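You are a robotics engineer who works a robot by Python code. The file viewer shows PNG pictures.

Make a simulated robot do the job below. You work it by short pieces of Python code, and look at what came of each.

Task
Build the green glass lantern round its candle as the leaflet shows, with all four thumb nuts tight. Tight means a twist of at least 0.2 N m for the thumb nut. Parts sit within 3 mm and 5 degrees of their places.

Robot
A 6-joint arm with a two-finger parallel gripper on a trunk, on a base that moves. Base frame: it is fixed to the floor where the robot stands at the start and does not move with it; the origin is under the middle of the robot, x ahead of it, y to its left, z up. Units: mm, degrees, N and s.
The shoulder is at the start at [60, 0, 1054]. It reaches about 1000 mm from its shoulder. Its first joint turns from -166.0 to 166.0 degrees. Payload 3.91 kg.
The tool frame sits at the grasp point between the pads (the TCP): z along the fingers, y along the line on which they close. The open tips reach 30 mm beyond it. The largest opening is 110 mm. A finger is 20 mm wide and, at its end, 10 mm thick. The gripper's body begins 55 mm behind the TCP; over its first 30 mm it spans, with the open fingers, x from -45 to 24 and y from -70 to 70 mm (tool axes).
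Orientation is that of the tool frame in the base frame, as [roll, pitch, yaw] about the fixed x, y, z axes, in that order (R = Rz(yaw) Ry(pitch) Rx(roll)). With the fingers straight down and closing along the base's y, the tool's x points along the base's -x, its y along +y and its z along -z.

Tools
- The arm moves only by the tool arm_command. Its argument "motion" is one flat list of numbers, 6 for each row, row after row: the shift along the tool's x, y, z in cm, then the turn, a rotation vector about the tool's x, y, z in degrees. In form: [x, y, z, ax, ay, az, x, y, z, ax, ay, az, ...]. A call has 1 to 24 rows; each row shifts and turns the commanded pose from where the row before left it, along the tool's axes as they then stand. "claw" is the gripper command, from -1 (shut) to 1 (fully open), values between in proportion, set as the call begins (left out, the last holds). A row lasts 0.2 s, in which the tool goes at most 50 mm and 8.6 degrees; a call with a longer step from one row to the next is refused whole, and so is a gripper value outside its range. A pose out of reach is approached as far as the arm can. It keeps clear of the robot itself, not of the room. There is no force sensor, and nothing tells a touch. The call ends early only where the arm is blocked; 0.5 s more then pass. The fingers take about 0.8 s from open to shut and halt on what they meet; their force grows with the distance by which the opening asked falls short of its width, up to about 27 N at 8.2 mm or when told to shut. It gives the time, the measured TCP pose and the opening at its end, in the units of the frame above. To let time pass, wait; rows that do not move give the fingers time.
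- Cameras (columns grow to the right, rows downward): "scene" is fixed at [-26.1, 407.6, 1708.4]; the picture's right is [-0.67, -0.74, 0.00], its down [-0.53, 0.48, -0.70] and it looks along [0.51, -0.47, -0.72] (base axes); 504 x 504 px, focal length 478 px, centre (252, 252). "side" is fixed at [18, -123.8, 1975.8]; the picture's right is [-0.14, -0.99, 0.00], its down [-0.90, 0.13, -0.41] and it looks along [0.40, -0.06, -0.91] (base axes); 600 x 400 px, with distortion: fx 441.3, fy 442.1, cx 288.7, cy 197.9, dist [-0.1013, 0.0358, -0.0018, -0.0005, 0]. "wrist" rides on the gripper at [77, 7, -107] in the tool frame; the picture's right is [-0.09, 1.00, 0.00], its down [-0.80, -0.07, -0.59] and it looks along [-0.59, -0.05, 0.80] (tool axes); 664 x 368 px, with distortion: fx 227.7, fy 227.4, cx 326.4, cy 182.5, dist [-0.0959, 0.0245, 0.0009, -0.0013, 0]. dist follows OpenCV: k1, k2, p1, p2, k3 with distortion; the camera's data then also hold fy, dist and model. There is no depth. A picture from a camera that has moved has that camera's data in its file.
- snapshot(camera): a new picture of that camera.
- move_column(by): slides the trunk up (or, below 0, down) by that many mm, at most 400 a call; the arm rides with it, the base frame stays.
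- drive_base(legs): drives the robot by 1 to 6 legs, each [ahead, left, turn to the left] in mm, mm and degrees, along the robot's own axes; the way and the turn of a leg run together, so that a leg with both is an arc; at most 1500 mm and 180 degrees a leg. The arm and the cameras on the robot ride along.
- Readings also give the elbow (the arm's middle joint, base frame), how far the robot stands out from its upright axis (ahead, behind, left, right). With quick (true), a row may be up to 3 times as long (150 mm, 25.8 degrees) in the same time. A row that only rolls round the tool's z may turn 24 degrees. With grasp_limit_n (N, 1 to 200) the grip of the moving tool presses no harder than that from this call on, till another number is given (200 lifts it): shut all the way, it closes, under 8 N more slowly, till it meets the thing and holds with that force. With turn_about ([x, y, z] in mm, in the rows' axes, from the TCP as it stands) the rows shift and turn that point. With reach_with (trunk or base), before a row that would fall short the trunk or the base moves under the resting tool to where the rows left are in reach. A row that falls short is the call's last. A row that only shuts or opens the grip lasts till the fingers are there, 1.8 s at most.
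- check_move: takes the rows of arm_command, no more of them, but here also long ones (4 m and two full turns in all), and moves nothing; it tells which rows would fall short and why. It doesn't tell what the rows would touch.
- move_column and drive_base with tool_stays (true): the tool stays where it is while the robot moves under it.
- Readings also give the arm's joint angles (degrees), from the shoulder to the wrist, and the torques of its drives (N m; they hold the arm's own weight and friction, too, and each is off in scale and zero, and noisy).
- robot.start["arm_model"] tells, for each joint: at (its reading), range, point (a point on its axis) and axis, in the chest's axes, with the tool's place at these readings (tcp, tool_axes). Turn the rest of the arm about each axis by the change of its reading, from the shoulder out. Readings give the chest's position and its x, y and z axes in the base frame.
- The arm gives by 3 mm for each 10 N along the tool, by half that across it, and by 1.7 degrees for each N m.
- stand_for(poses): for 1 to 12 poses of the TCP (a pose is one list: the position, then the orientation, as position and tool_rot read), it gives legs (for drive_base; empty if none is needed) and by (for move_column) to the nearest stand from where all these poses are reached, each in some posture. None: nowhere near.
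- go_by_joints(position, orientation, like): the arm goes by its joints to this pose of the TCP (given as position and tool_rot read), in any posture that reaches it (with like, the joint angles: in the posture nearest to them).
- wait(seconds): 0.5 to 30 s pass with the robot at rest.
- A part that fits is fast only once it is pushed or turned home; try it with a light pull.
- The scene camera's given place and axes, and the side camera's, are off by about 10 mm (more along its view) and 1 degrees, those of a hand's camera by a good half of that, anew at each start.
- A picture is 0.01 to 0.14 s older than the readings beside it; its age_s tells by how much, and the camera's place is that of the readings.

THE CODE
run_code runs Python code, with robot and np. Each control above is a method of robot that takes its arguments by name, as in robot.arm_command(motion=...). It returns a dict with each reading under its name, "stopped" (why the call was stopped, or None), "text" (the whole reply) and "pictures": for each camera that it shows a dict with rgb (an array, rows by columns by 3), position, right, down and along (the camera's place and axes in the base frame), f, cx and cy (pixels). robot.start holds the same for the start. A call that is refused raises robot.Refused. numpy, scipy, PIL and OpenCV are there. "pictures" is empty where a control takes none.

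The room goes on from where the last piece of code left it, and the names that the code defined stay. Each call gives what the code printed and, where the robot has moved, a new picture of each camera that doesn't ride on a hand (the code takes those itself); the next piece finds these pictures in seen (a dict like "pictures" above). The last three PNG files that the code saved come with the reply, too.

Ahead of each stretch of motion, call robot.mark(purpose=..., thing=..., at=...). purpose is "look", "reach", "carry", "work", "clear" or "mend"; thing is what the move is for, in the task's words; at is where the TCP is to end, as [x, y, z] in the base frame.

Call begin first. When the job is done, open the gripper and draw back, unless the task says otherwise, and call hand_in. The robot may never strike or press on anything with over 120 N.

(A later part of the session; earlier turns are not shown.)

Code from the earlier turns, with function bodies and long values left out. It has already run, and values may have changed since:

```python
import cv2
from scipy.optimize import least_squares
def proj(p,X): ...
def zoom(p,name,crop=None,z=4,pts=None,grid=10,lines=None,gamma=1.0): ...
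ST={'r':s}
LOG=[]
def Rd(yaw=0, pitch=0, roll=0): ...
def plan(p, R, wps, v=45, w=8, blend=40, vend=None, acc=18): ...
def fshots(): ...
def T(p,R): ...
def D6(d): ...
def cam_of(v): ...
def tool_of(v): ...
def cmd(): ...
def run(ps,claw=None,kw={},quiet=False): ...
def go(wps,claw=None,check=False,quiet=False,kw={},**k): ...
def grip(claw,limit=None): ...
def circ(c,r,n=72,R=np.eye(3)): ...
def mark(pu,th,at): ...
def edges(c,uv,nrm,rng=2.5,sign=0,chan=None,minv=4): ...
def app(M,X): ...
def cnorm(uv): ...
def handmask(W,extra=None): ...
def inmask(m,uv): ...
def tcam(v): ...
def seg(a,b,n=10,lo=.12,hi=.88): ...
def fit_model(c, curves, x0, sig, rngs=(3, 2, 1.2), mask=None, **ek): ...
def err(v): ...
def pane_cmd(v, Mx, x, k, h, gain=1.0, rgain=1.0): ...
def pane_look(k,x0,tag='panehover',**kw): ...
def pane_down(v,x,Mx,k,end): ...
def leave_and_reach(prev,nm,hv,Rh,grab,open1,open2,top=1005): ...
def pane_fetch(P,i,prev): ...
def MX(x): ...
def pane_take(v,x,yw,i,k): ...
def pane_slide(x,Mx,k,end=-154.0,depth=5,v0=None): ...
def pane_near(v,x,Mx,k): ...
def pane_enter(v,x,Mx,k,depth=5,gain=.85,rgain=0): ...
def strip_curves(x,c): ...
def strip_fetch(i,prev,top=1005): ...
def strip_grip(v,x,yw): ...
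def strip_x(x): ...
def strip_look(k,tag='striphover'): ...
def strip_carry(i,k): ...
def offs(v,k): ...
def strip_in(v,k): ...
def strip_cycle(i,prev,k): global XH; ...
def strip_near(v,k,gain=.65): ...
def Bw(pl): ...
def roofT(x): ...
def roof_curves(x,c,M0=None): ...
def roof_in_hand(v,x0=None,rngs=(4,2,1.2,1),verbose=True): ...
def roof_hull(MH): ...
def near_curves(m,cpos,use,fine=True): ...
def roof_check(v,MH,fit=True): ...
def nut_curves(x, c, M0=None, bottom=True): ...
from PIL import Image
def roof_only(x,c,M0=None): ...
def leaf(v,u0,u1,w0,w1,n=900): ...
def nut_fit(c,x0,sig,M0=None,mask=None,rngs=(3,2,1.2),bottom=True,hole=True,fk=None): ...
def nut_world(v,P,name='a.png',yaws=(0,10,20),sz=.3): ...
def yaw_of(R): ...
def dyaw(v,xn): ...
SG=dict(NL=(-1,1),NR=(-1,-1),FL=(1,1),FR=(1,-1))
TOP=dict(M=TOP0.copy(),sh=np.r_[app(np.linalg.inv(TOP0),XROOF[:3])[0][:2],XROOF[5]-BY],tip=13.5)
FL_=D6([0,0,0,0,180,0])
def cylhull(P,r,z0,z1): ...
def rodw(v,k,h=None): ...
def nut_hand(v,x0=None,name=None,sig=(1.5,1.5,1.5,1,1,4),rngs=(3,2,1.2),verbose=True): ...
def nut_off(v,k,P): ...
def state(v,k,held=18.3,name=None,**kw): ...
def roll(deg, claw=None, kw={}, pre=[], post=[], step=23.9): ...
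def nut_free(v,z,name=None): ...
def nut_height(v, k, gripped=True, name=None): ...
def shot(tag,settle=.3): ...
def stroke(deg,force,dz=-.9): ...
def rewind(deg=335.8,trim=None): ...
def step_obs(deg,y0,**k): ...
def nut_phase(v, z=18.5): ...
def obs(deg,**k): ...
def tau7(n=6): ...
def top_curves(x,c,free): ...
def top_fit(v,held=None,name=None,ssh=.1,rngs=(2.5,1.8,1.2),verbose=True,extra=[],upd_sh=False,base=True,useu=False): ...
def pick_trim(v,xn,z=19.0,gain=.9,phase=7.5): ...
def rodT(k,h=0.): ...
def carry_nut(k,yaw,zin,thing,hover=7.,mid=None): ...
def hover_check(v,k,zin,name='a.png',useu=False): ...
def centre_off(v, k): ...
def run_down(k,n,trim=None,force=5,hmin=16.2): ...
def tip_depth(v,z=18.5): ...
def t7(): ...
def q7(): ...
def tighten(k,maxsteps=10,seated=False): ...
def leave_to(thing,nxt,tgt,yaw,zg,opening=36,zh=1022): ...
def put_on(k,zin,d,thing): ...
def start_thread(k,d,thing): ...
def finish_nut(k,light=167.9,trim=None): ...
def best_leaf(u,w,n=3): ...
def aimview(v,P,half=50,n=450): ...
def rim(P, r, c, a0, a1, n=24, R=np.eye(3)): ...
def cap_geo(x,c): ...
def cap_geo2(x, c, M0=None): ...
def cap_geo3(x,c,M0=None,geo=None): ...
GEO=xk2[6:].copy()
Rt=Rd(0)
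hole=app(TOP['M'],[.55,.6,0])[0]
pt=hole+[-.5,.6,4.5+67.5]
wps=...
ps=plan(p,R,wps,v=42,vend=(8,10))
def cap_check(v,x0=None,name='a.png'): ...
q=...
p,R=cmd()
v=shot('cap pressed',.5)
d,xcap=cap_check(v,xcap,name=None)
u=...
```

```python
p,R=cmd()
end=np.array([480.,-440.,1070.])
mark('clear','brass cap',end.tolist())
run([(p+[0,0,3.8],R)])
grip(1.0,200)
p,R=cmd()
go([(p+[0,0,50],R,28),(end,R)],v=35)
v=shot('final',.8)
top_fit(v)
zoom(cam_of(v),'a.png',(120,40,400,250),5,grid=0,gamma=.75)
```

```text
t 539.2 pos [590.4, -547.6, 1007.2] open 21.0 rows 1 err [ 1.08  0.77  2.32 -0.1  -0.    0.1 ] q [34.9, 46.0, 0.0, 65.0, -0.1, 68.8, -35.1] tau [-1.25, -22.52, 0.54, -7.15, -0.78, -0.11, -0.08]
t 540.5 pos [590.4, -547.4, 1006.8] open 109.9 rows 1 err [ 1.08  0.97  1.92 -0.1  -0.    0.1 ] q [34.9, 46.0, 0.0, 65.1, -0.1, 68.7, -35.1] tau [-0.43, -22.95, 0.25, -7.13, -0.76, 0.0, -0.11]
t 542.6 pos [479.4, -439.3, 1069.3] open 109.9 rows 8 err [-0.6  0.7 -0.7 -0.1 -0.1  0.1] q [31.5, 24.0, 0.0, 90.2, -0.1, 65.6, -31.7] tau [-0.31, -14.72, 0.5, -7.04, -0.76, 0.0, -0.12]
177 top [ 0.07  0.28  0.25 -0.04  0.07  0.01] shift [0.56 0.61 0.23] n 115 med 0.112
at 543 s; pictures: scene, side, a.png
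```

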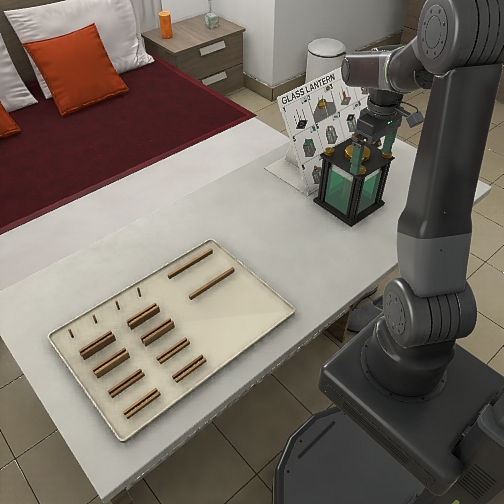

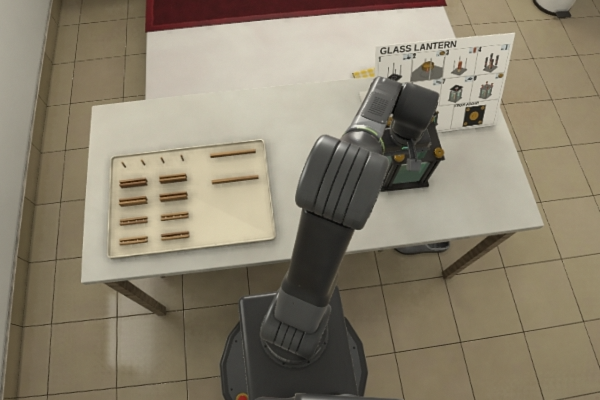

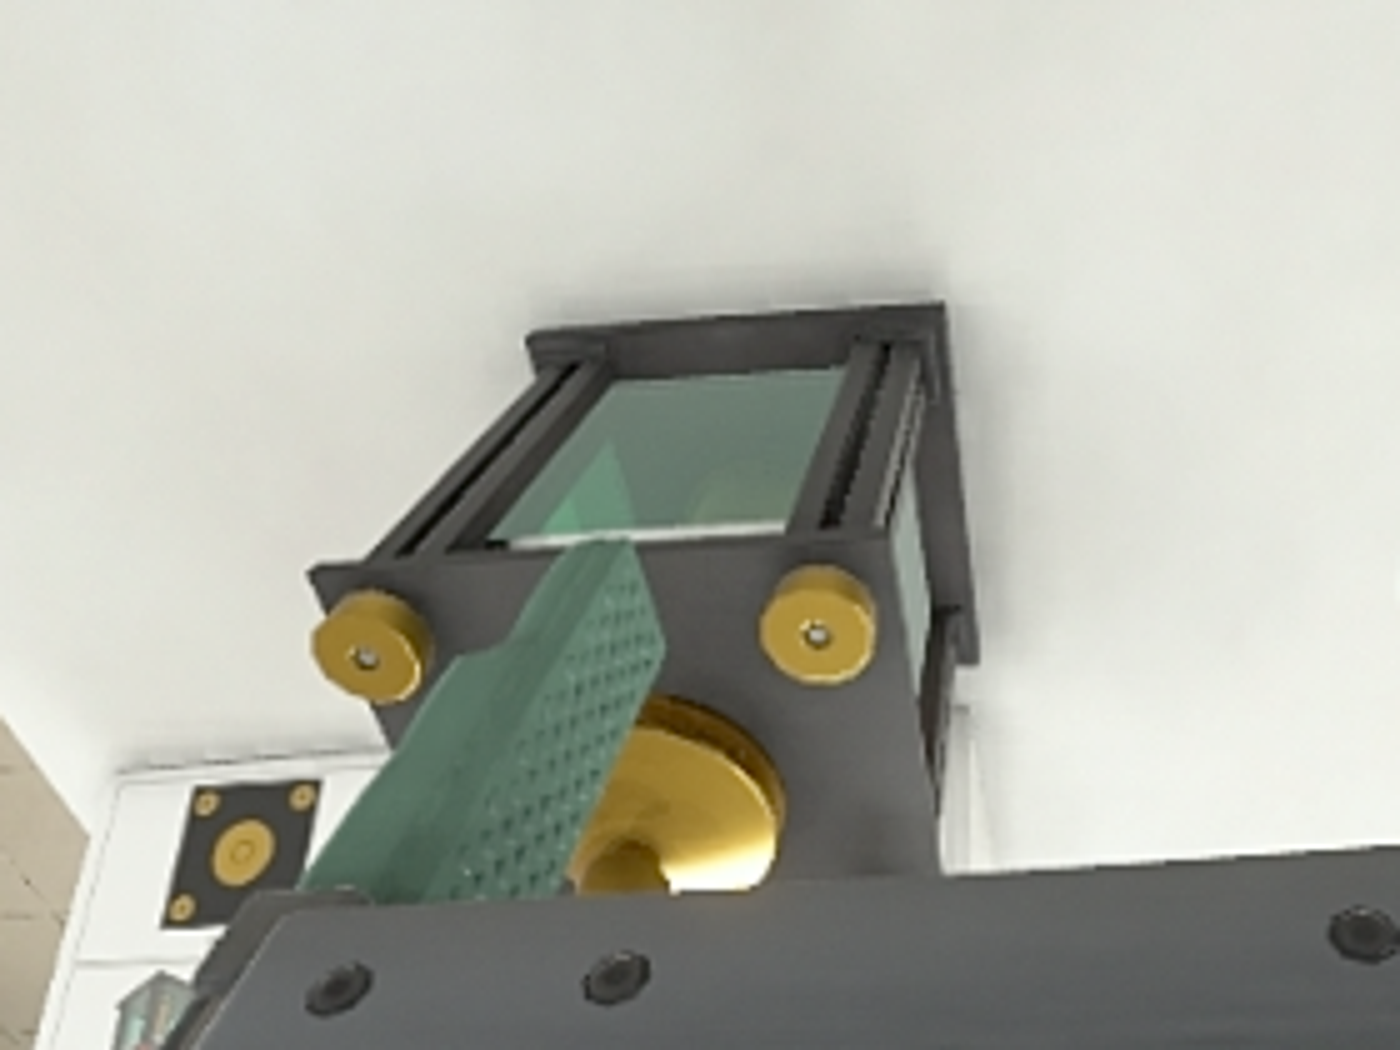

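```python
def rect_top(v,k,h=15.3,half=18,n=260):
    M=LOG[v]['top'];c=cam_of(v);g=np.linspace(-half,half,n)
    X=np.stack(np.broadcast_arrays(SG[k][0]*55-g[:,None],SG[k][1]*55-g[None,:],h+0*g[:,None]),-1).reshape(-1,3)
    uv=proj(c,app(M,X)).reshape(n,n,2).astype(np.float32);return cv2.remap(c['rgb'],uv[...,0],uv[...,1],cv2.INTER_CUBIC)
def phase_w(v,k):
    M=LOG[v]['top'];c=cam_of(v);best=None
    for y0 in (0,10,20):
        r=nut_fit(c,[SG[k][0]*55,SG[k][1]*55,15.4,0,0,y0],[.4,.4,1,.01,.01,10],M0=M,mask=handmask(LOG[v]),rngs=(2,1.5,1.2))
        if best is None or r[1]<best[1]:best=r
    return round(best[0][5]%30,1),round(best[0][2],1)
pairs=dict(NL=(123,176),NR=(154,176),FR=(138,158),FL=(170,176))
for k,(a,b) in pairs.items():
    try: print(k,'(phase,height) at tightening',phase_w(a,k),'later',phase_w(b,k))
    except Exception as e: print(k,e)
Image.fromarray(np.vstack([np.hstack([rect_top(p[i],k) for k,p in pairs.items()]) for i in (0,1)])).save('b.png')
c=cam_of(177);M=LOG[177]['top']
x,med,_=fit_model(c,lambda x,c:{k:X for k,X in cap_geo3(x,c,M0=M,geo=GEO).items() if k!='kt'},[.55,.6,46.8,0,0,0],[2,2,2,.01,.01,.01],rngs=(3,2,1.2),mask=handmask(LOG[177]));print('cap',x,med)
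zoom(c,'a.png',(220,160,300,230),14,grid=0,gamma=.7,pts=proj(c,np.vstack(list(cap_geo3(np.array([.55,.6,46.8,0,0,0]),c,M0=M,geo=GEO).values()))))
fs=fshots();zoom(fs[0],'c.png',(295,125,415,235),10,grid=0,gamma=.75)
```

```text
NL (phase,height) at tightening (np.float64(17.0), np.float64(15.8)) later (np.float64(20.7), np.float64(16.5))
NR (phase,height) at tightening (np.float64(5.3), np.float64(15.1)) later (np.float64(6.7), np.float64(15.7))
FR (phase,height) at tightening (np.float64(25.0), np.float64(15.7)) later (np.float64(25.4), np.float64(16.2))
FL (phase,height) at tightening (np.float64(19.4), np.float64(16.2)) later (np.float64(4.0), np.float64(15.6))
cap [ 2.86  1.7  48.47  0.    0.   -0.  ] 0.27501980646365126
at 543 s; pictures: b.png, a.png, c.png
```

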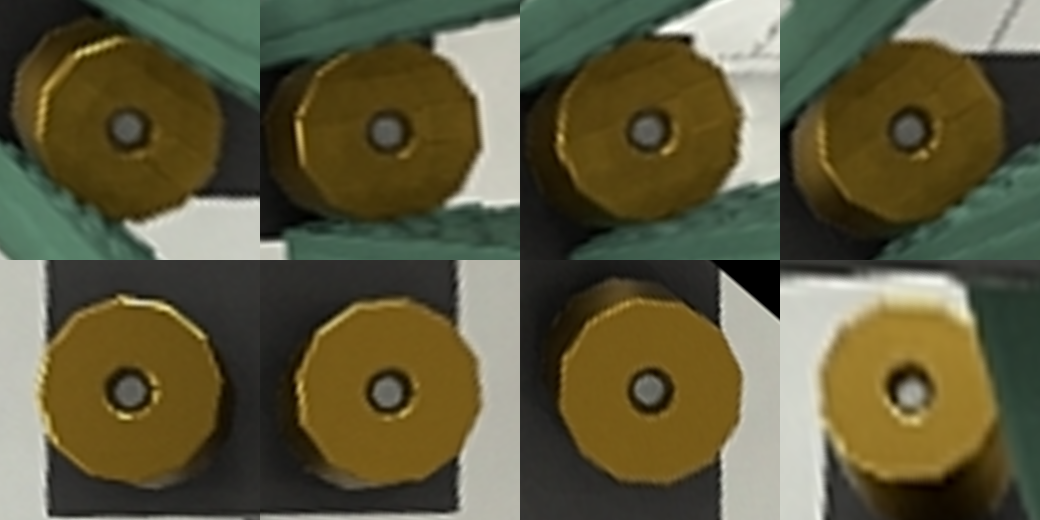

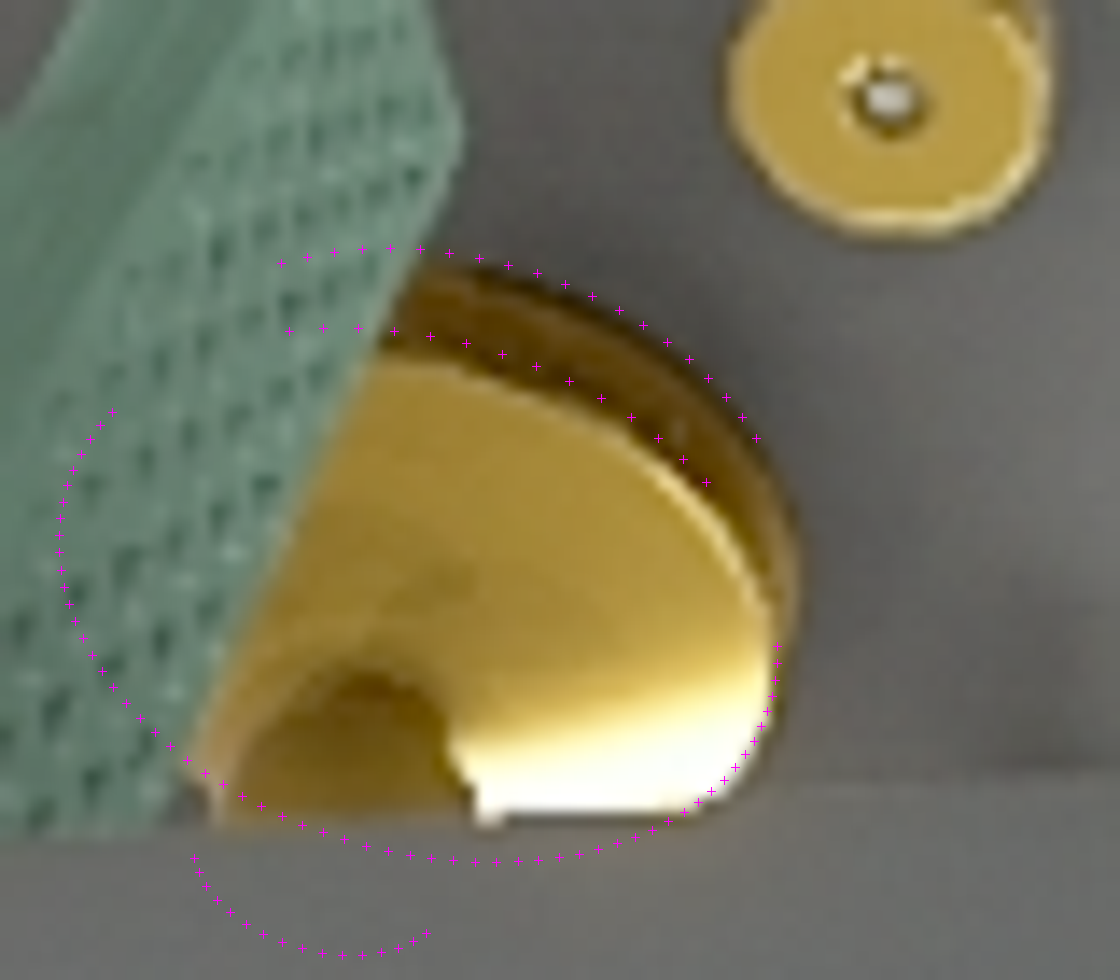

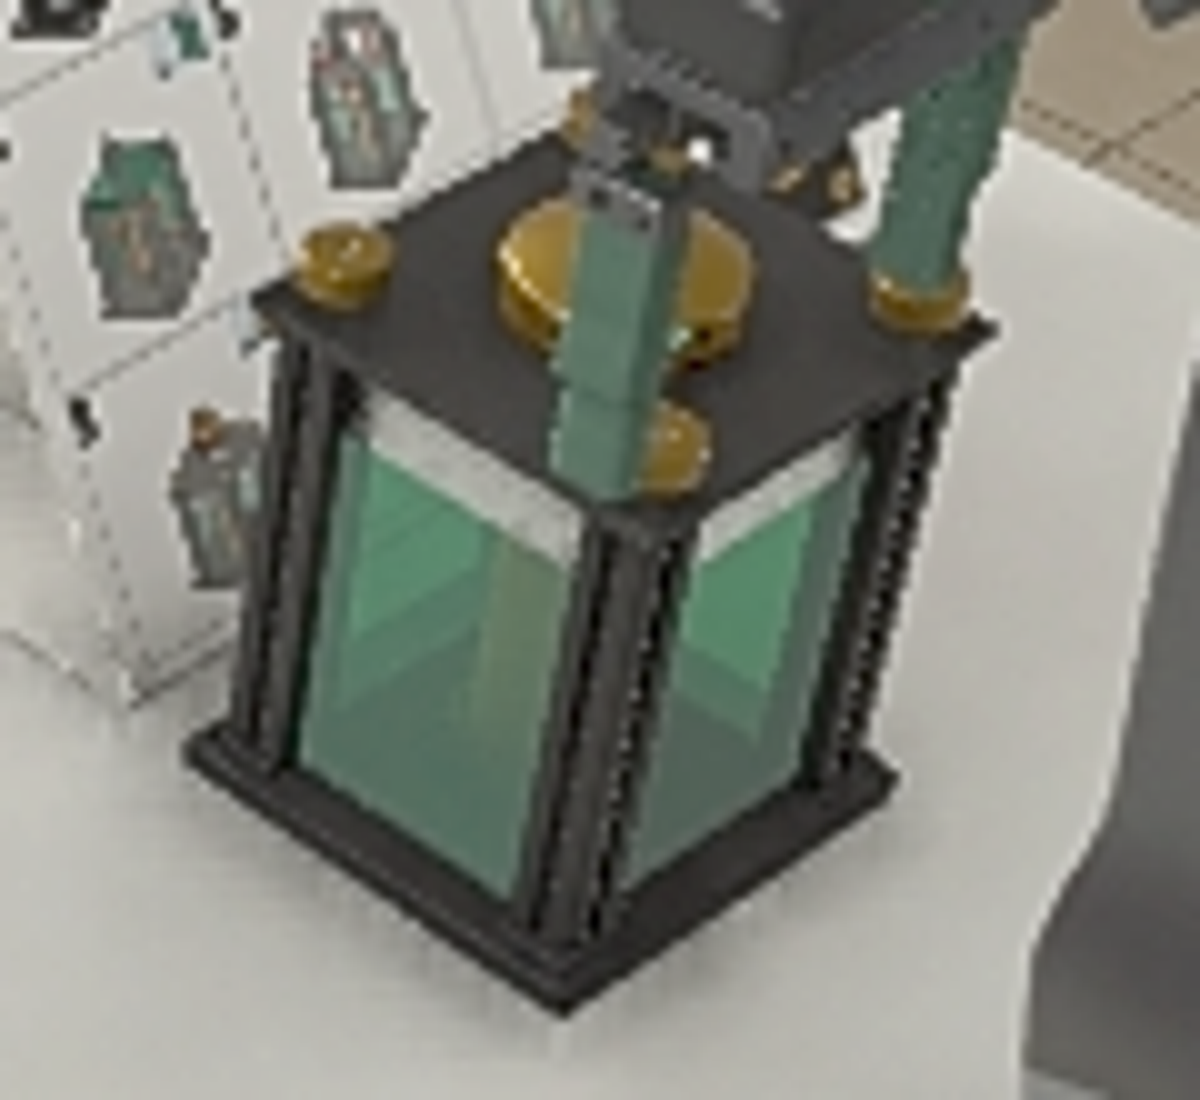

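```python
def aim(v,P,half=42,n=700,pts=None,gam=.7):
    c=cam_of(v);d=P-c['position'];L=np.linalg.norm(d);d/=L;r=np.cross(d,[0,0,1.]);r/=np.linalg.norm(r);dn=np.cross(d,r)
    im=(255*(aimview(v,P,half,n)/255.)**gam).astype(np.uint8).copy()
    if pts is not None:
        Q=pts-c['position'];Q=Q*(L/(Q@d))[:,None];uv=(np.c_[Q@r,Q@dn]+half)/(2*half)*(n-1)
        for a,b in uv: cv2.circle(im,(int(round(a)),int(round(b))),2,(255,0,255),-1)
    return im
def capm(x,c):
    cx,cy,zF,rF,zD,rD=x[:6];f=lambda z:np.array([cx,cy,z]);o={}
    o['F']=rim(f(zF),rF,c,-60,60,24);o['Dn']=rim(f(zD),rD,c,-50,50,20)
    o['D1']=rim(f(zD),rD,c,88,125,10);o['D2']=rim(f(zD),rD,c,-125,-88,10);return o
x0=[456.3,35,789.5,33.5,803,33.5]
ims=[aim(u,np.array([456.3,35,803.]),pts=np.vstack(list(capm(x0,cam_of(u)).values()))) for u in (125,171)]
M=LOG[177]['top'];h=app(M,[.55,.6,0])[0];x1=[h[0],h[1],h[2],33.5,h[2]+13.5,33.5]
ims2=[aim(177,h+[0,0,13.5],pts=np.vstack(list(capm(x1,cam_of(177)).values())))]
M=LOG[176]['top'];h=app(M,[.55,.6,0])[0];x1=[h[0],h[1],h[2],33.5,h[2]+13.5,33.5]
ims2+=[aim(176,h+[0,0,13.5],pts=np.vstack(list(capm(x1,cam_of(176)).values())))]
Image.fromarray(np.vstack([np.hstack(ims),np.hstack(ims2)])).save('a.png')
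```

```text
at 543 s; pictures: a.png
```

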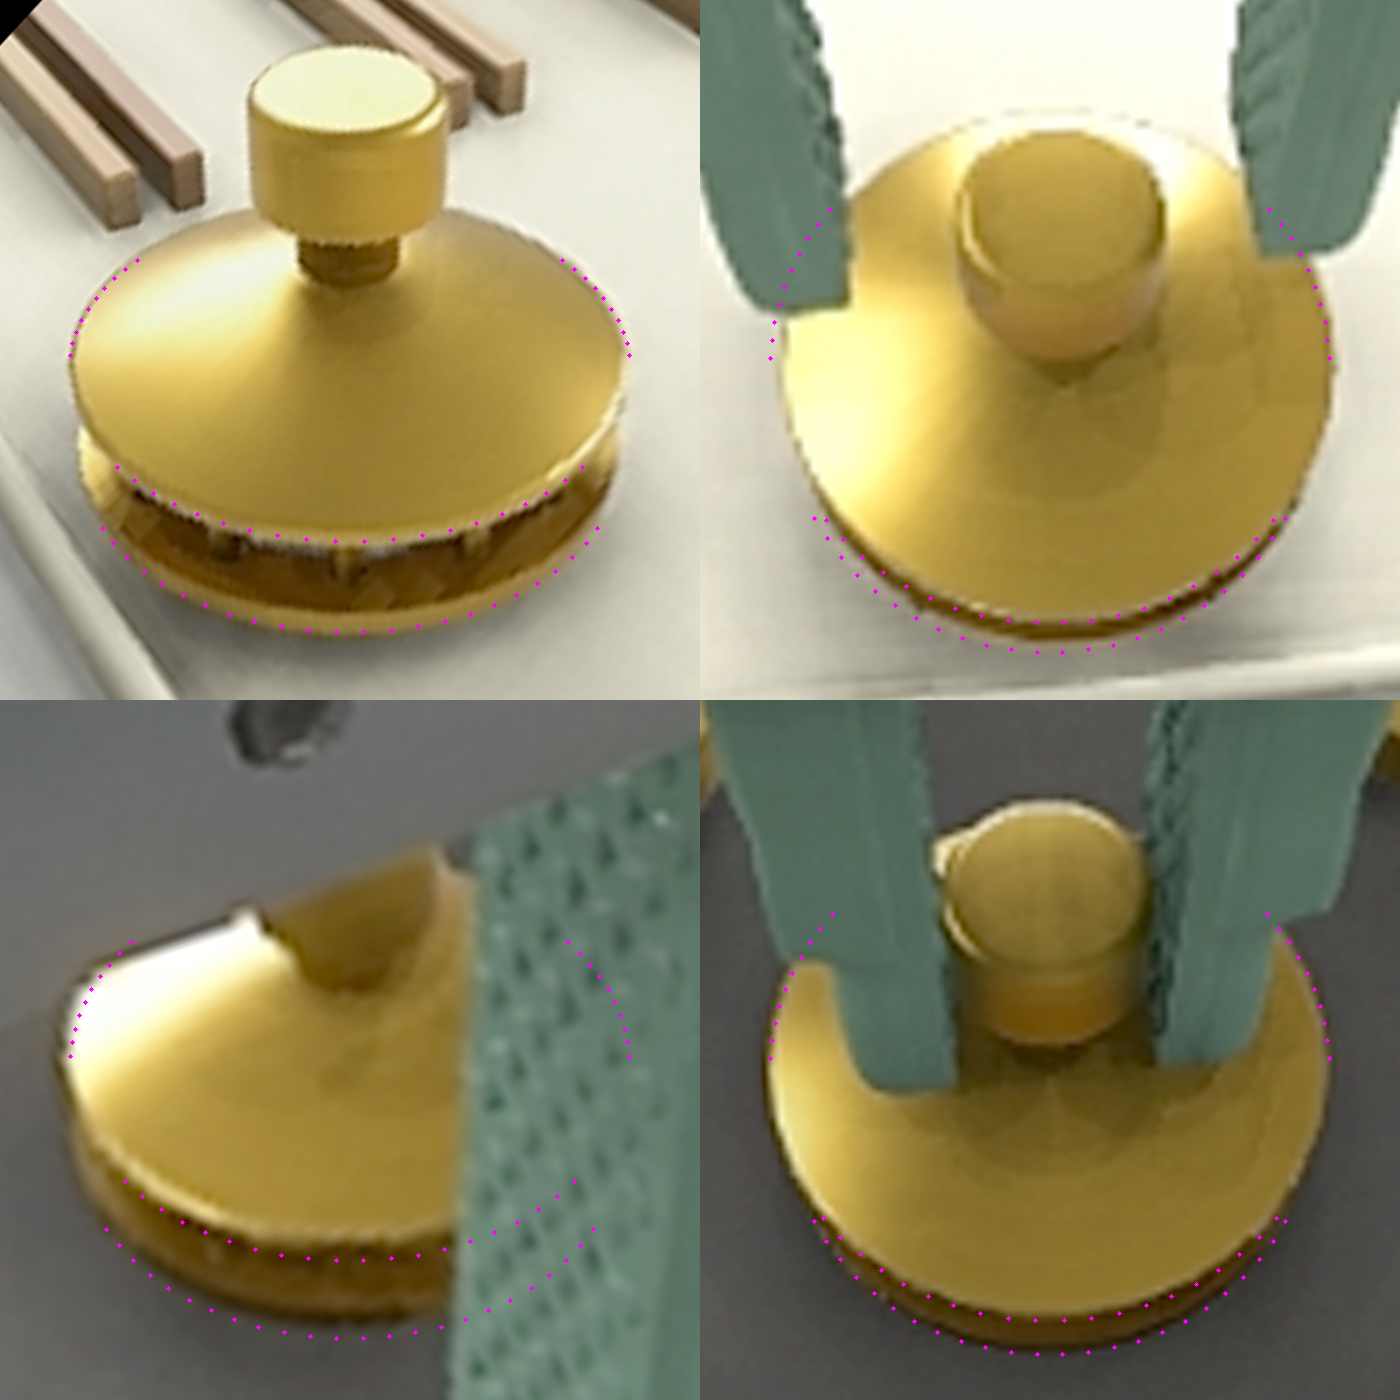

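```python
for v in (176,177):
    M=LOG[v]['top'];c=cam_of(v)
    for k in ('NL','NR'):
        best=None
        for y0 in (0,10,20):
            r=nut_fit(c,[SG[k][0]*55,SG[k][1]*55,15.4,0,0,y0],[.01,.01,3,.01,.01,10],M0=M,mask=handmask(LOG[v]),rngs=(3,2,1.2))
            if best is None or r[1]<best[1]:best=r
        print(v,k,best[0],best[1])
top_fit(177,name='b.png')
M=LOG[177]['top'];c=cam_of(177)
pp=[app(M,circ(np.array([SG[k][0]*55,SG[k][1]*55,15.4]),r,16)) for k in SG for r in (3,12.8)]
pp+=[app(M@D6([.55,.6,0,0,0,.18+90*q]),seg([72,-72,0],[72,72,0],25,0,1)) for q in range(4)]
pp+=[app(M,circ(np.array([.55,.6,z]),33.5,48)) for z in (0,13.5)]
zoom(c,'a.png',(170,135,320,230),10,grid=0,gamma=.7,pts=proj(c,np.vstack(pp)))
```

```text
176 NL [-55.    55.    16.47   0.     0.    20.61] 0.1026847787493248
176 NR [-55.   -55.    15.53   0.     0.     5.24] 0.13912570663858212
177 NL [-55.    55.    16.01  -0.    -0.    20.65] 0.1847281858325537
177 NR [-55.   -55.    15.32   0.    -0.     5.1 ] 0.09252630936504541
177 top [ 0.07  0.28  0.25 -0.04  0.07  0.01] shift [0.56 0.61 0.23] n 115 med 0.112
at 543 s; pictures: b.png, a.png
```

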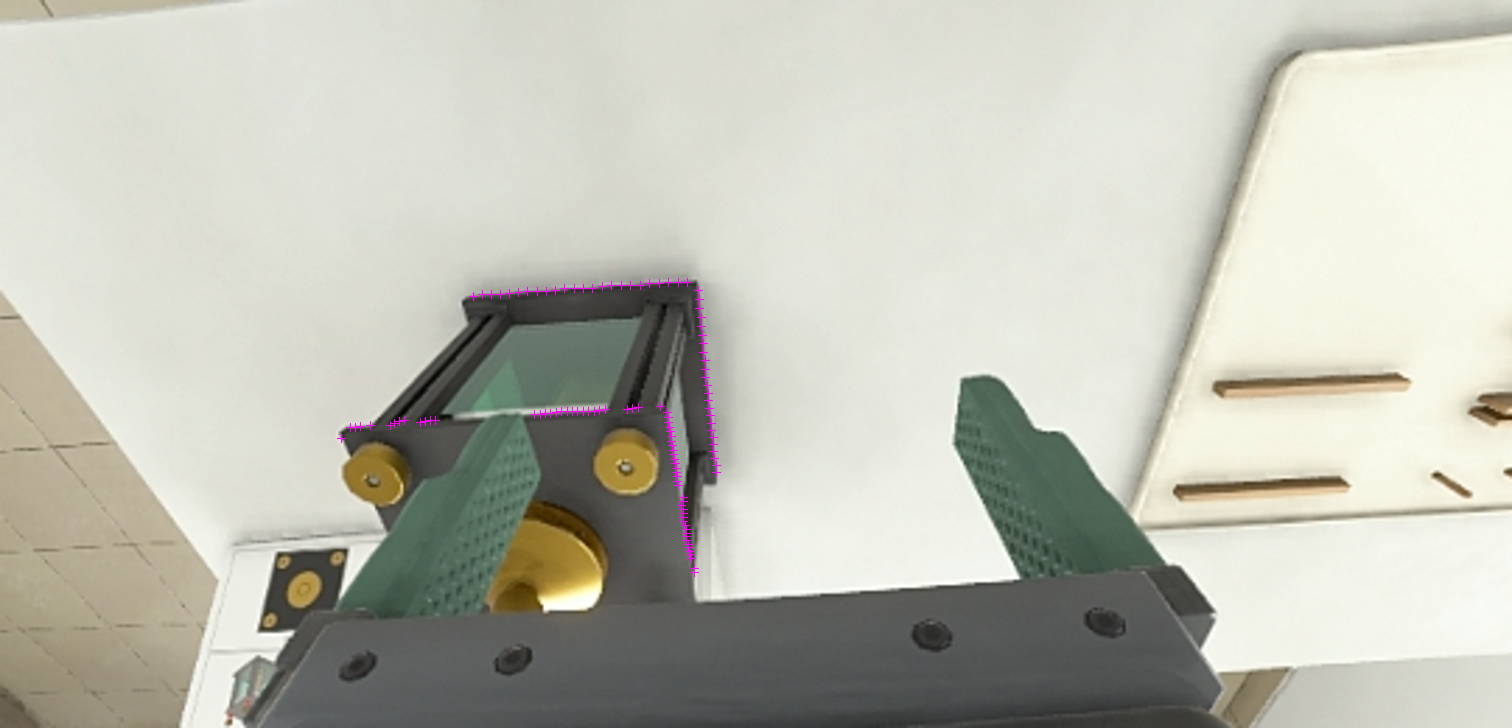

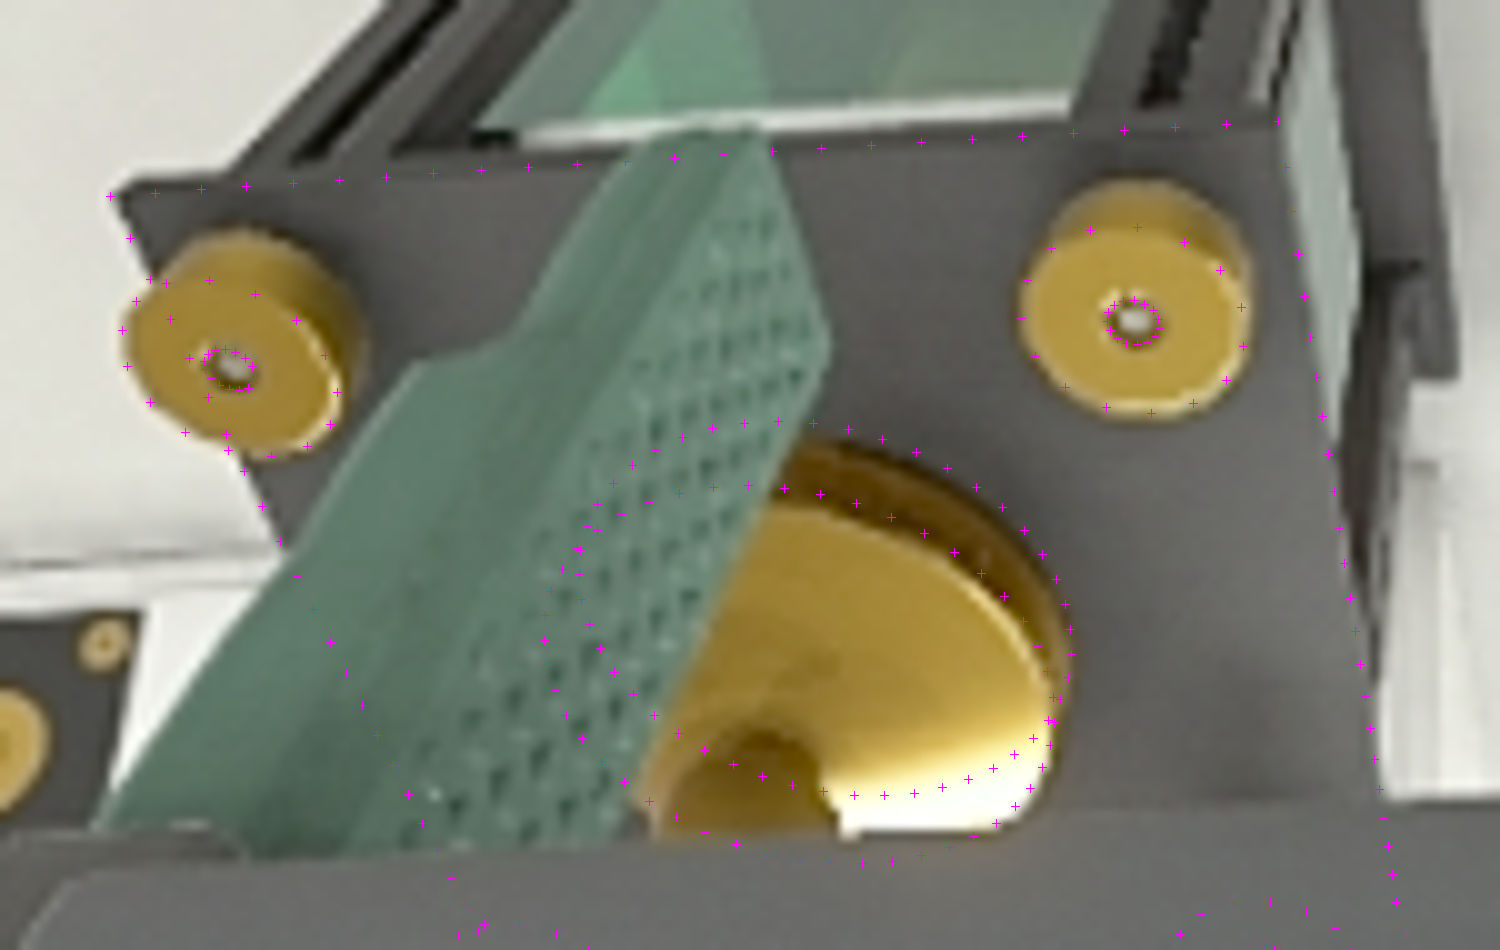

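```python
CH=[.5,.5,-1]
def cap_edges(c,x,mask,rng):
    cx,cy,zF,rF,zD,rD=x[:6];f=lambda z:np.array([cx,cy,z]);E={}
    for k,X,kw in (('Dn',rim(f(zD),rD,c,-55,55,30),{}),('D1',rim(f(zD),rD,c,85,140,14),{}),('D2',rim(f(zD),rD,c,-140,-85,14),{}),('F',rim(f(zF),rF,c,-60,60,30),dict(chan=CH))):
        uv=proj(c,X);n=cnorm(uv);e,ok=edges(c,uv,n,rng=rng,minv=6,**kw);ok&=inmask(mask,uv);E[k]=e[ok]
    return E
def cap_res(c,E,x):
    cx,cy,zF,rF,zD,rD=x[:6];o=[]
    for k,e in E.items():
        if len(e)==0:continue
        z,r=(zF,rF) if k=='F' else (zD,rD)
        X=circ(np.array([cx,cy,z]),r,720);uv=proj(c,X);n=cnorm(uv);j=np.linalg.norm(e[:,None]-uv[None],axis=2).argmin(1)
        o.append(((e-uv[j])*n[j]).sum(1))
    return np.concatenate(o)
views=[124,125,171,172];x=np.r_[456.3,34.7,789.5,33.3,803,33.3,np.zeros(12)]
for rng in (2,1.5,1.2):
    xs=lambda x,i:np.r_[x[0]+x[6+3*i],x[1]+x[7+3*i],x[2]+x[8+3*i],x[3],x[4]+x[8+3*i],x[5]]
    Es=[cap_edges(cam_of(u),xs(x,i),handmask(LOG[u]),rng) for i,u in enumerate(views)]
    f=lambda x:np.r_[np.concatenate([cap_res(cam_of(u),Es[i],xs(x,i)) for i,u in enumerate(views)])/.4,x[6:]/.7]
    r=least_squares(f,x,loss='cauchy');x=r.x
print(x[:6],np.median(np.abs(r.fun))*.4,x[6:]);rF,rD,HD=x[3],x[5],x[4]-x[2]
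for v in (174,175,176,177):
    M=LOG[v]['top'];c=cam_of(v);h=app(M,[0,0,0])[0];y=np.array([.55,.6,{174:4.5}.get(v,0.)])
    mkx=lambda y:np.r_[h[0]+y[0],h[1]+y[1],h[2]+y[2],rF,h[2]+y[2]+HD,rD]
    for rng in (3,2,1.2):
        E=cap_edges(c,mkx(y),handmask(LOG[v]),rng);r=least_squares(lambda y:cap_res(c,E,mkx(y))/.4,y,loss='cauchy');y=r.x
    print(v,'cap flange centre vs lantern axis/roof top',y,'sd',np.sqrt(np.diag(np.linalg.inv(r.jac.T@r.jac))),{k:len(e) for k,e in E.items()})
    if v==177:
        for z in (0,1,2):
            r=least_squares(lambda y2:cap_res(c,E,mkx(np.r_[y2,z]))/.4,y[:2],loss='cauchy');print('  z',z,r.x,round(r.cost,1))
```

```text
[455.72  34.   790.24  33.14 803.58  33.52] 0.1903025736578513 [-0.41 -0.01  0.51 -0.06 -0.05 -0.03  1.2  -0.38 -3.14  0.07  0.8  -0.16]
174 cap flange centre vs lantern axis/roof top [0.54 0.54 5.13] sd [0.44 0.17 1.56] {'Dn': 30, 'D1': 1, 'D2': 0, 'F': 27}
175 cap flange centre vs lantern axis/roof top [0.95 0.62 1.69] sd [0.4  0.15 1.4 ] {'Dn': 30, 'D1': 1, 'D2': 0, 'F': 26}
176 cap flange centre vs lantern axis/roof top [0.97 0.87 1.09] sd [0.42 0.17 1.48] {'Dn': 30, 'D1': 1, 'D2': 0, 'F': 27}
177 cap flange centre vs lantern axis/roof top [ 8.53 -2.34 -6.23] sd [4.39 2.25 5.69] {'Dn': 19, 'D1': 0, 'D2': 0, 'F': 19}
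  z 0 [3.72 0.1 ] 4.0
  z 1 [2.94 0.49] 4.3
  z 2 [2.16 0.88] 4.5
at 543 s; pictures: none, as the robot has not moved
```

```python
p,R=cmd()
end=np.array([625.,-395.,1040.])
mark('look','brass cap',end.tolist())
go([(end,R)],v=35)
v=shot('cap side look',.8);top_fit(v,name='b.png')
M=LOG[v]['top'];c=cam_of(v);h=app(M,[.55,.6,0])[0];x1=[h[0],h[1],h[2],rF,h[2]+HD,rD]
Image.fromarray(aim(v,h+[0,0,18],half=55,n=1000,pts=np.vstack(list(capm(x1,c).values())))).save('a.png')
```

```text
t 544.3 pos [625.3, -395.5, 1040.0] open 109.9 rows 6 err [ 0.3 -0.5  0.  -0.1 -0.   0.1] q [19.5, 37.3, 0.0, 74.4, -0.1, 68.1, -19.7] tau [-0.42, -20.63, 0.57, -6.58, -0.76, -0.13, -0.1]
178 top [-0.51  0.85 -0.23  0.02 -0.02 -0.11] shift [0.55 0.58 0.18] n 154 med 0.096
at 544 s; pictures: scene, side, b.png, a.png
```

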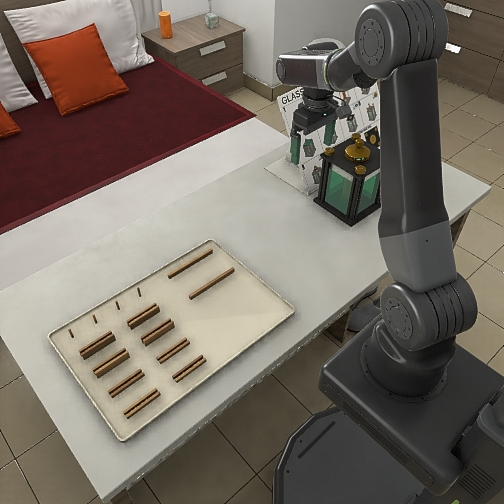

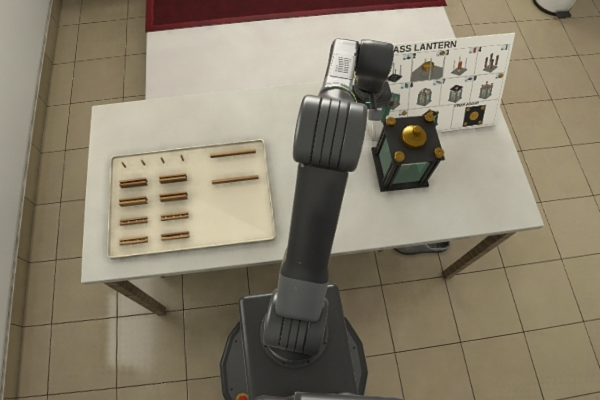

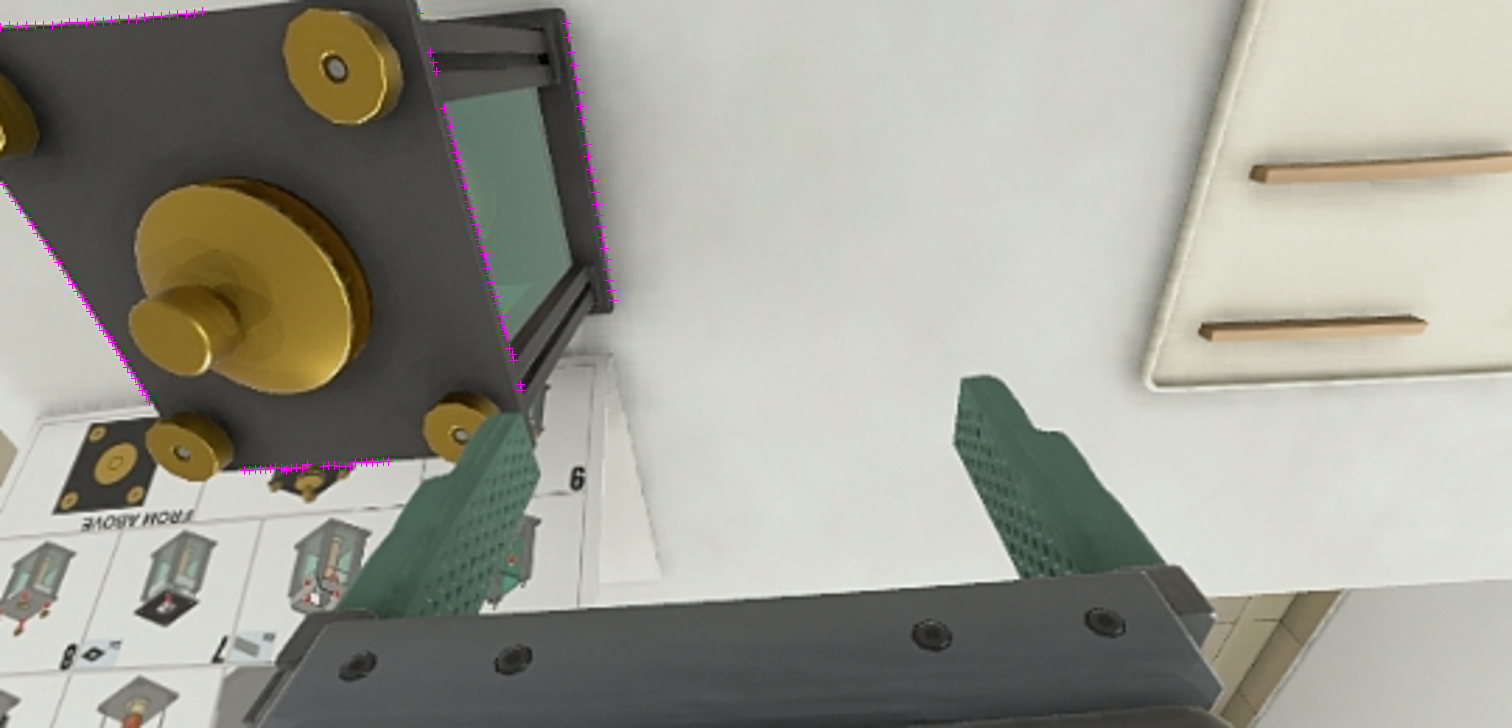

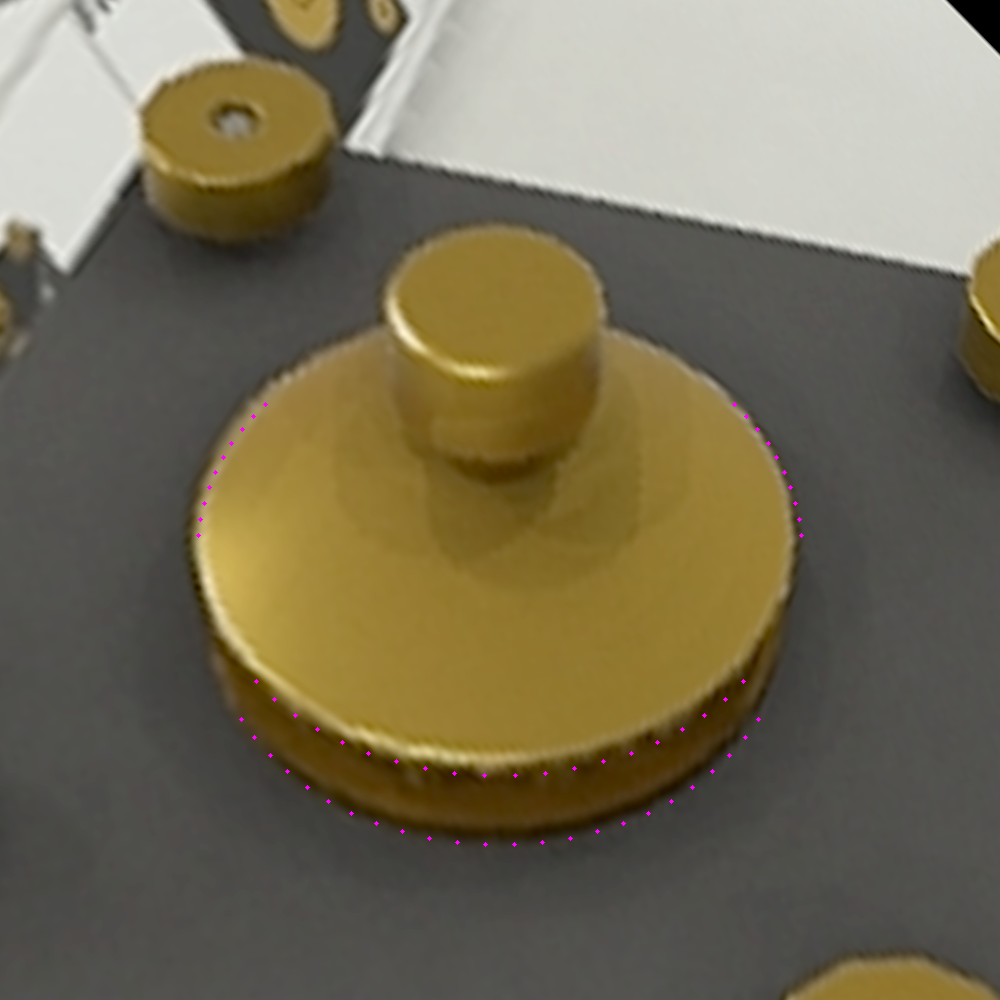

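```python
def capfull(x,c,M0):
    M=M0@roofT([x[0],x[1],x[2],x[3],x[4],0]);R=M[:3,:3];rF_,HD_,rD_,HK=x[5:9];f=lambda z:app(M,[0,0,z])[0];o={}
    o['F']=rim(f(0),rF_,c,-60,60,30,R);o['Dn']=rim(f(HD_-.6),rD_,c,-50,50,24,R)
    o['D1']=rim(f(HD_),rD_,c,88,140,14,R);o['D2']=rim(f(HD_),rD_,c,-140,-88,14,R)
    o['K']=rim(f(HK-.6),10.9,c,100,260,20,R)
    return o
def fit_views(views,M0s,x0,sig):
    cs=[cam_of(u) for u in views]
    for c,M0 in zip(cs,M0s):c['M0']=M0
    return fit_model(cs,lambda x,c:capfull(x,c,c['M0']),x0,sig,rngs=(2.5,1.8,1.2),mask=[handmask(LOG[u]) for u in views],chan=CH),cs
(x,med,_),cs=fit_views([177,178],[LOG[177]['top'],LOG[178]['top']],[1.2,.6,1,0,0,33.2,13.6,33.5,46.5],[3,3,3,3,3,.5,1,.5,1.5]);print('on roof',x,med)
(x2,med2,_),cs2=fit_views([124,125],[np.eye(4)]*2,[456,35,790,0,0,33.2,13.6,33.5,46.5],[3,3,3,.01,.01,.5,1,.5,1.5]);print('on tray',x2,med2)
h=app(LOG[178]['top'],[.55,.6,0])[0]
Image.fromarray(np.hstack([aim(178,h+[0,0,18],half=50,n=800,pts=np.vstack(list(capfull(x,cs[1],LOG[178]['top']).values()))),aim(124,np.array([456,35,808.]),half=50,n=800,pts=np.vstack(list(capfull(x2,cs2[0],np.eye(4)).values())))])).save('a.png')
for k in ('NL','FR','FL'):
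    try:print(k,phase_w(178,k))
    except Exception as e:print(k,e)
```

```text
on roof [ 1.15  0.9   2.83  0.1   0.13 33.1  12.11 32.92 45.72] 0.11360370118687457
on tray [456.33  35.4  788.6    0.    -0.    33.2   14.38  33.49  49.45] 0.1718041881478583
NL (np.float64(22.8), np.float64(16.5))
FR (np.float64(19.6), np.float64(15.5))
FL (np.float64(0.2), np.float64(15.5))
at 544 s; pictures: a.png
```

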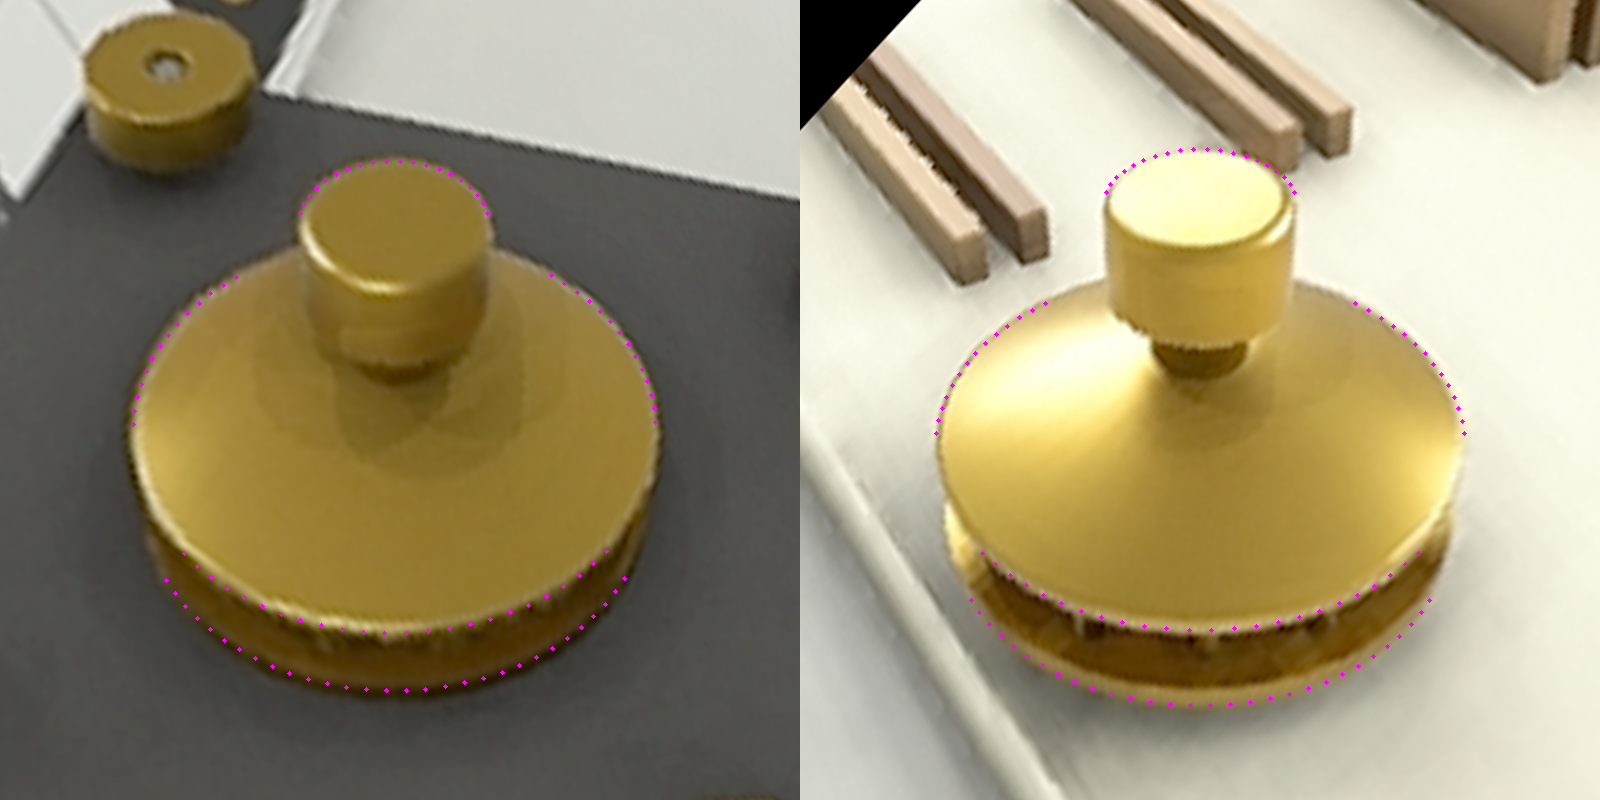

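```python
p,R=cmd()
end=np.array([540.,-300.,1100.])
mark('clear','lantern',end.tolist())
go([(end,R)],v=35)
fs=fshots();zoom(fs[0],'a.png',(295,120,415,235),9,grid=0,gamma=.75);zoom(fs[1],'b.png',(355,100,465,200),9,grid=0,gamma=.75)
for u,k in ((123,'NL'),(154,'NR'),(138,'FR'),(170,'FL')):
    Mx=np.linalg.inv(LOG[u]['top'])@tool_of(u);print(k,'facet angle at tightening',round((nut_phase(u)[0]+yaw_of(Mx))%30,1))
```

```text
t 545.9 pos [540.1, -298.1, 1099.4] open 109.9 rows 6 err [ 0.1  1.9 -0.6 -0.2 -0.1  0.1] q [11.1, 19.7, 0.0, 90.5, -0.2, 69.6, -11.2] tau [-0.37, -13.47, 0.39, -7.2, -0.75, 0.02, -0.13]
NL facet angle at tightening 21.7
NR facet angle at tightening 5.1
FR facet angle at tightening 26.4
FL facet angle at tightening 2.7
at 546 s; pictures: scene, side, a.png, b.png
```

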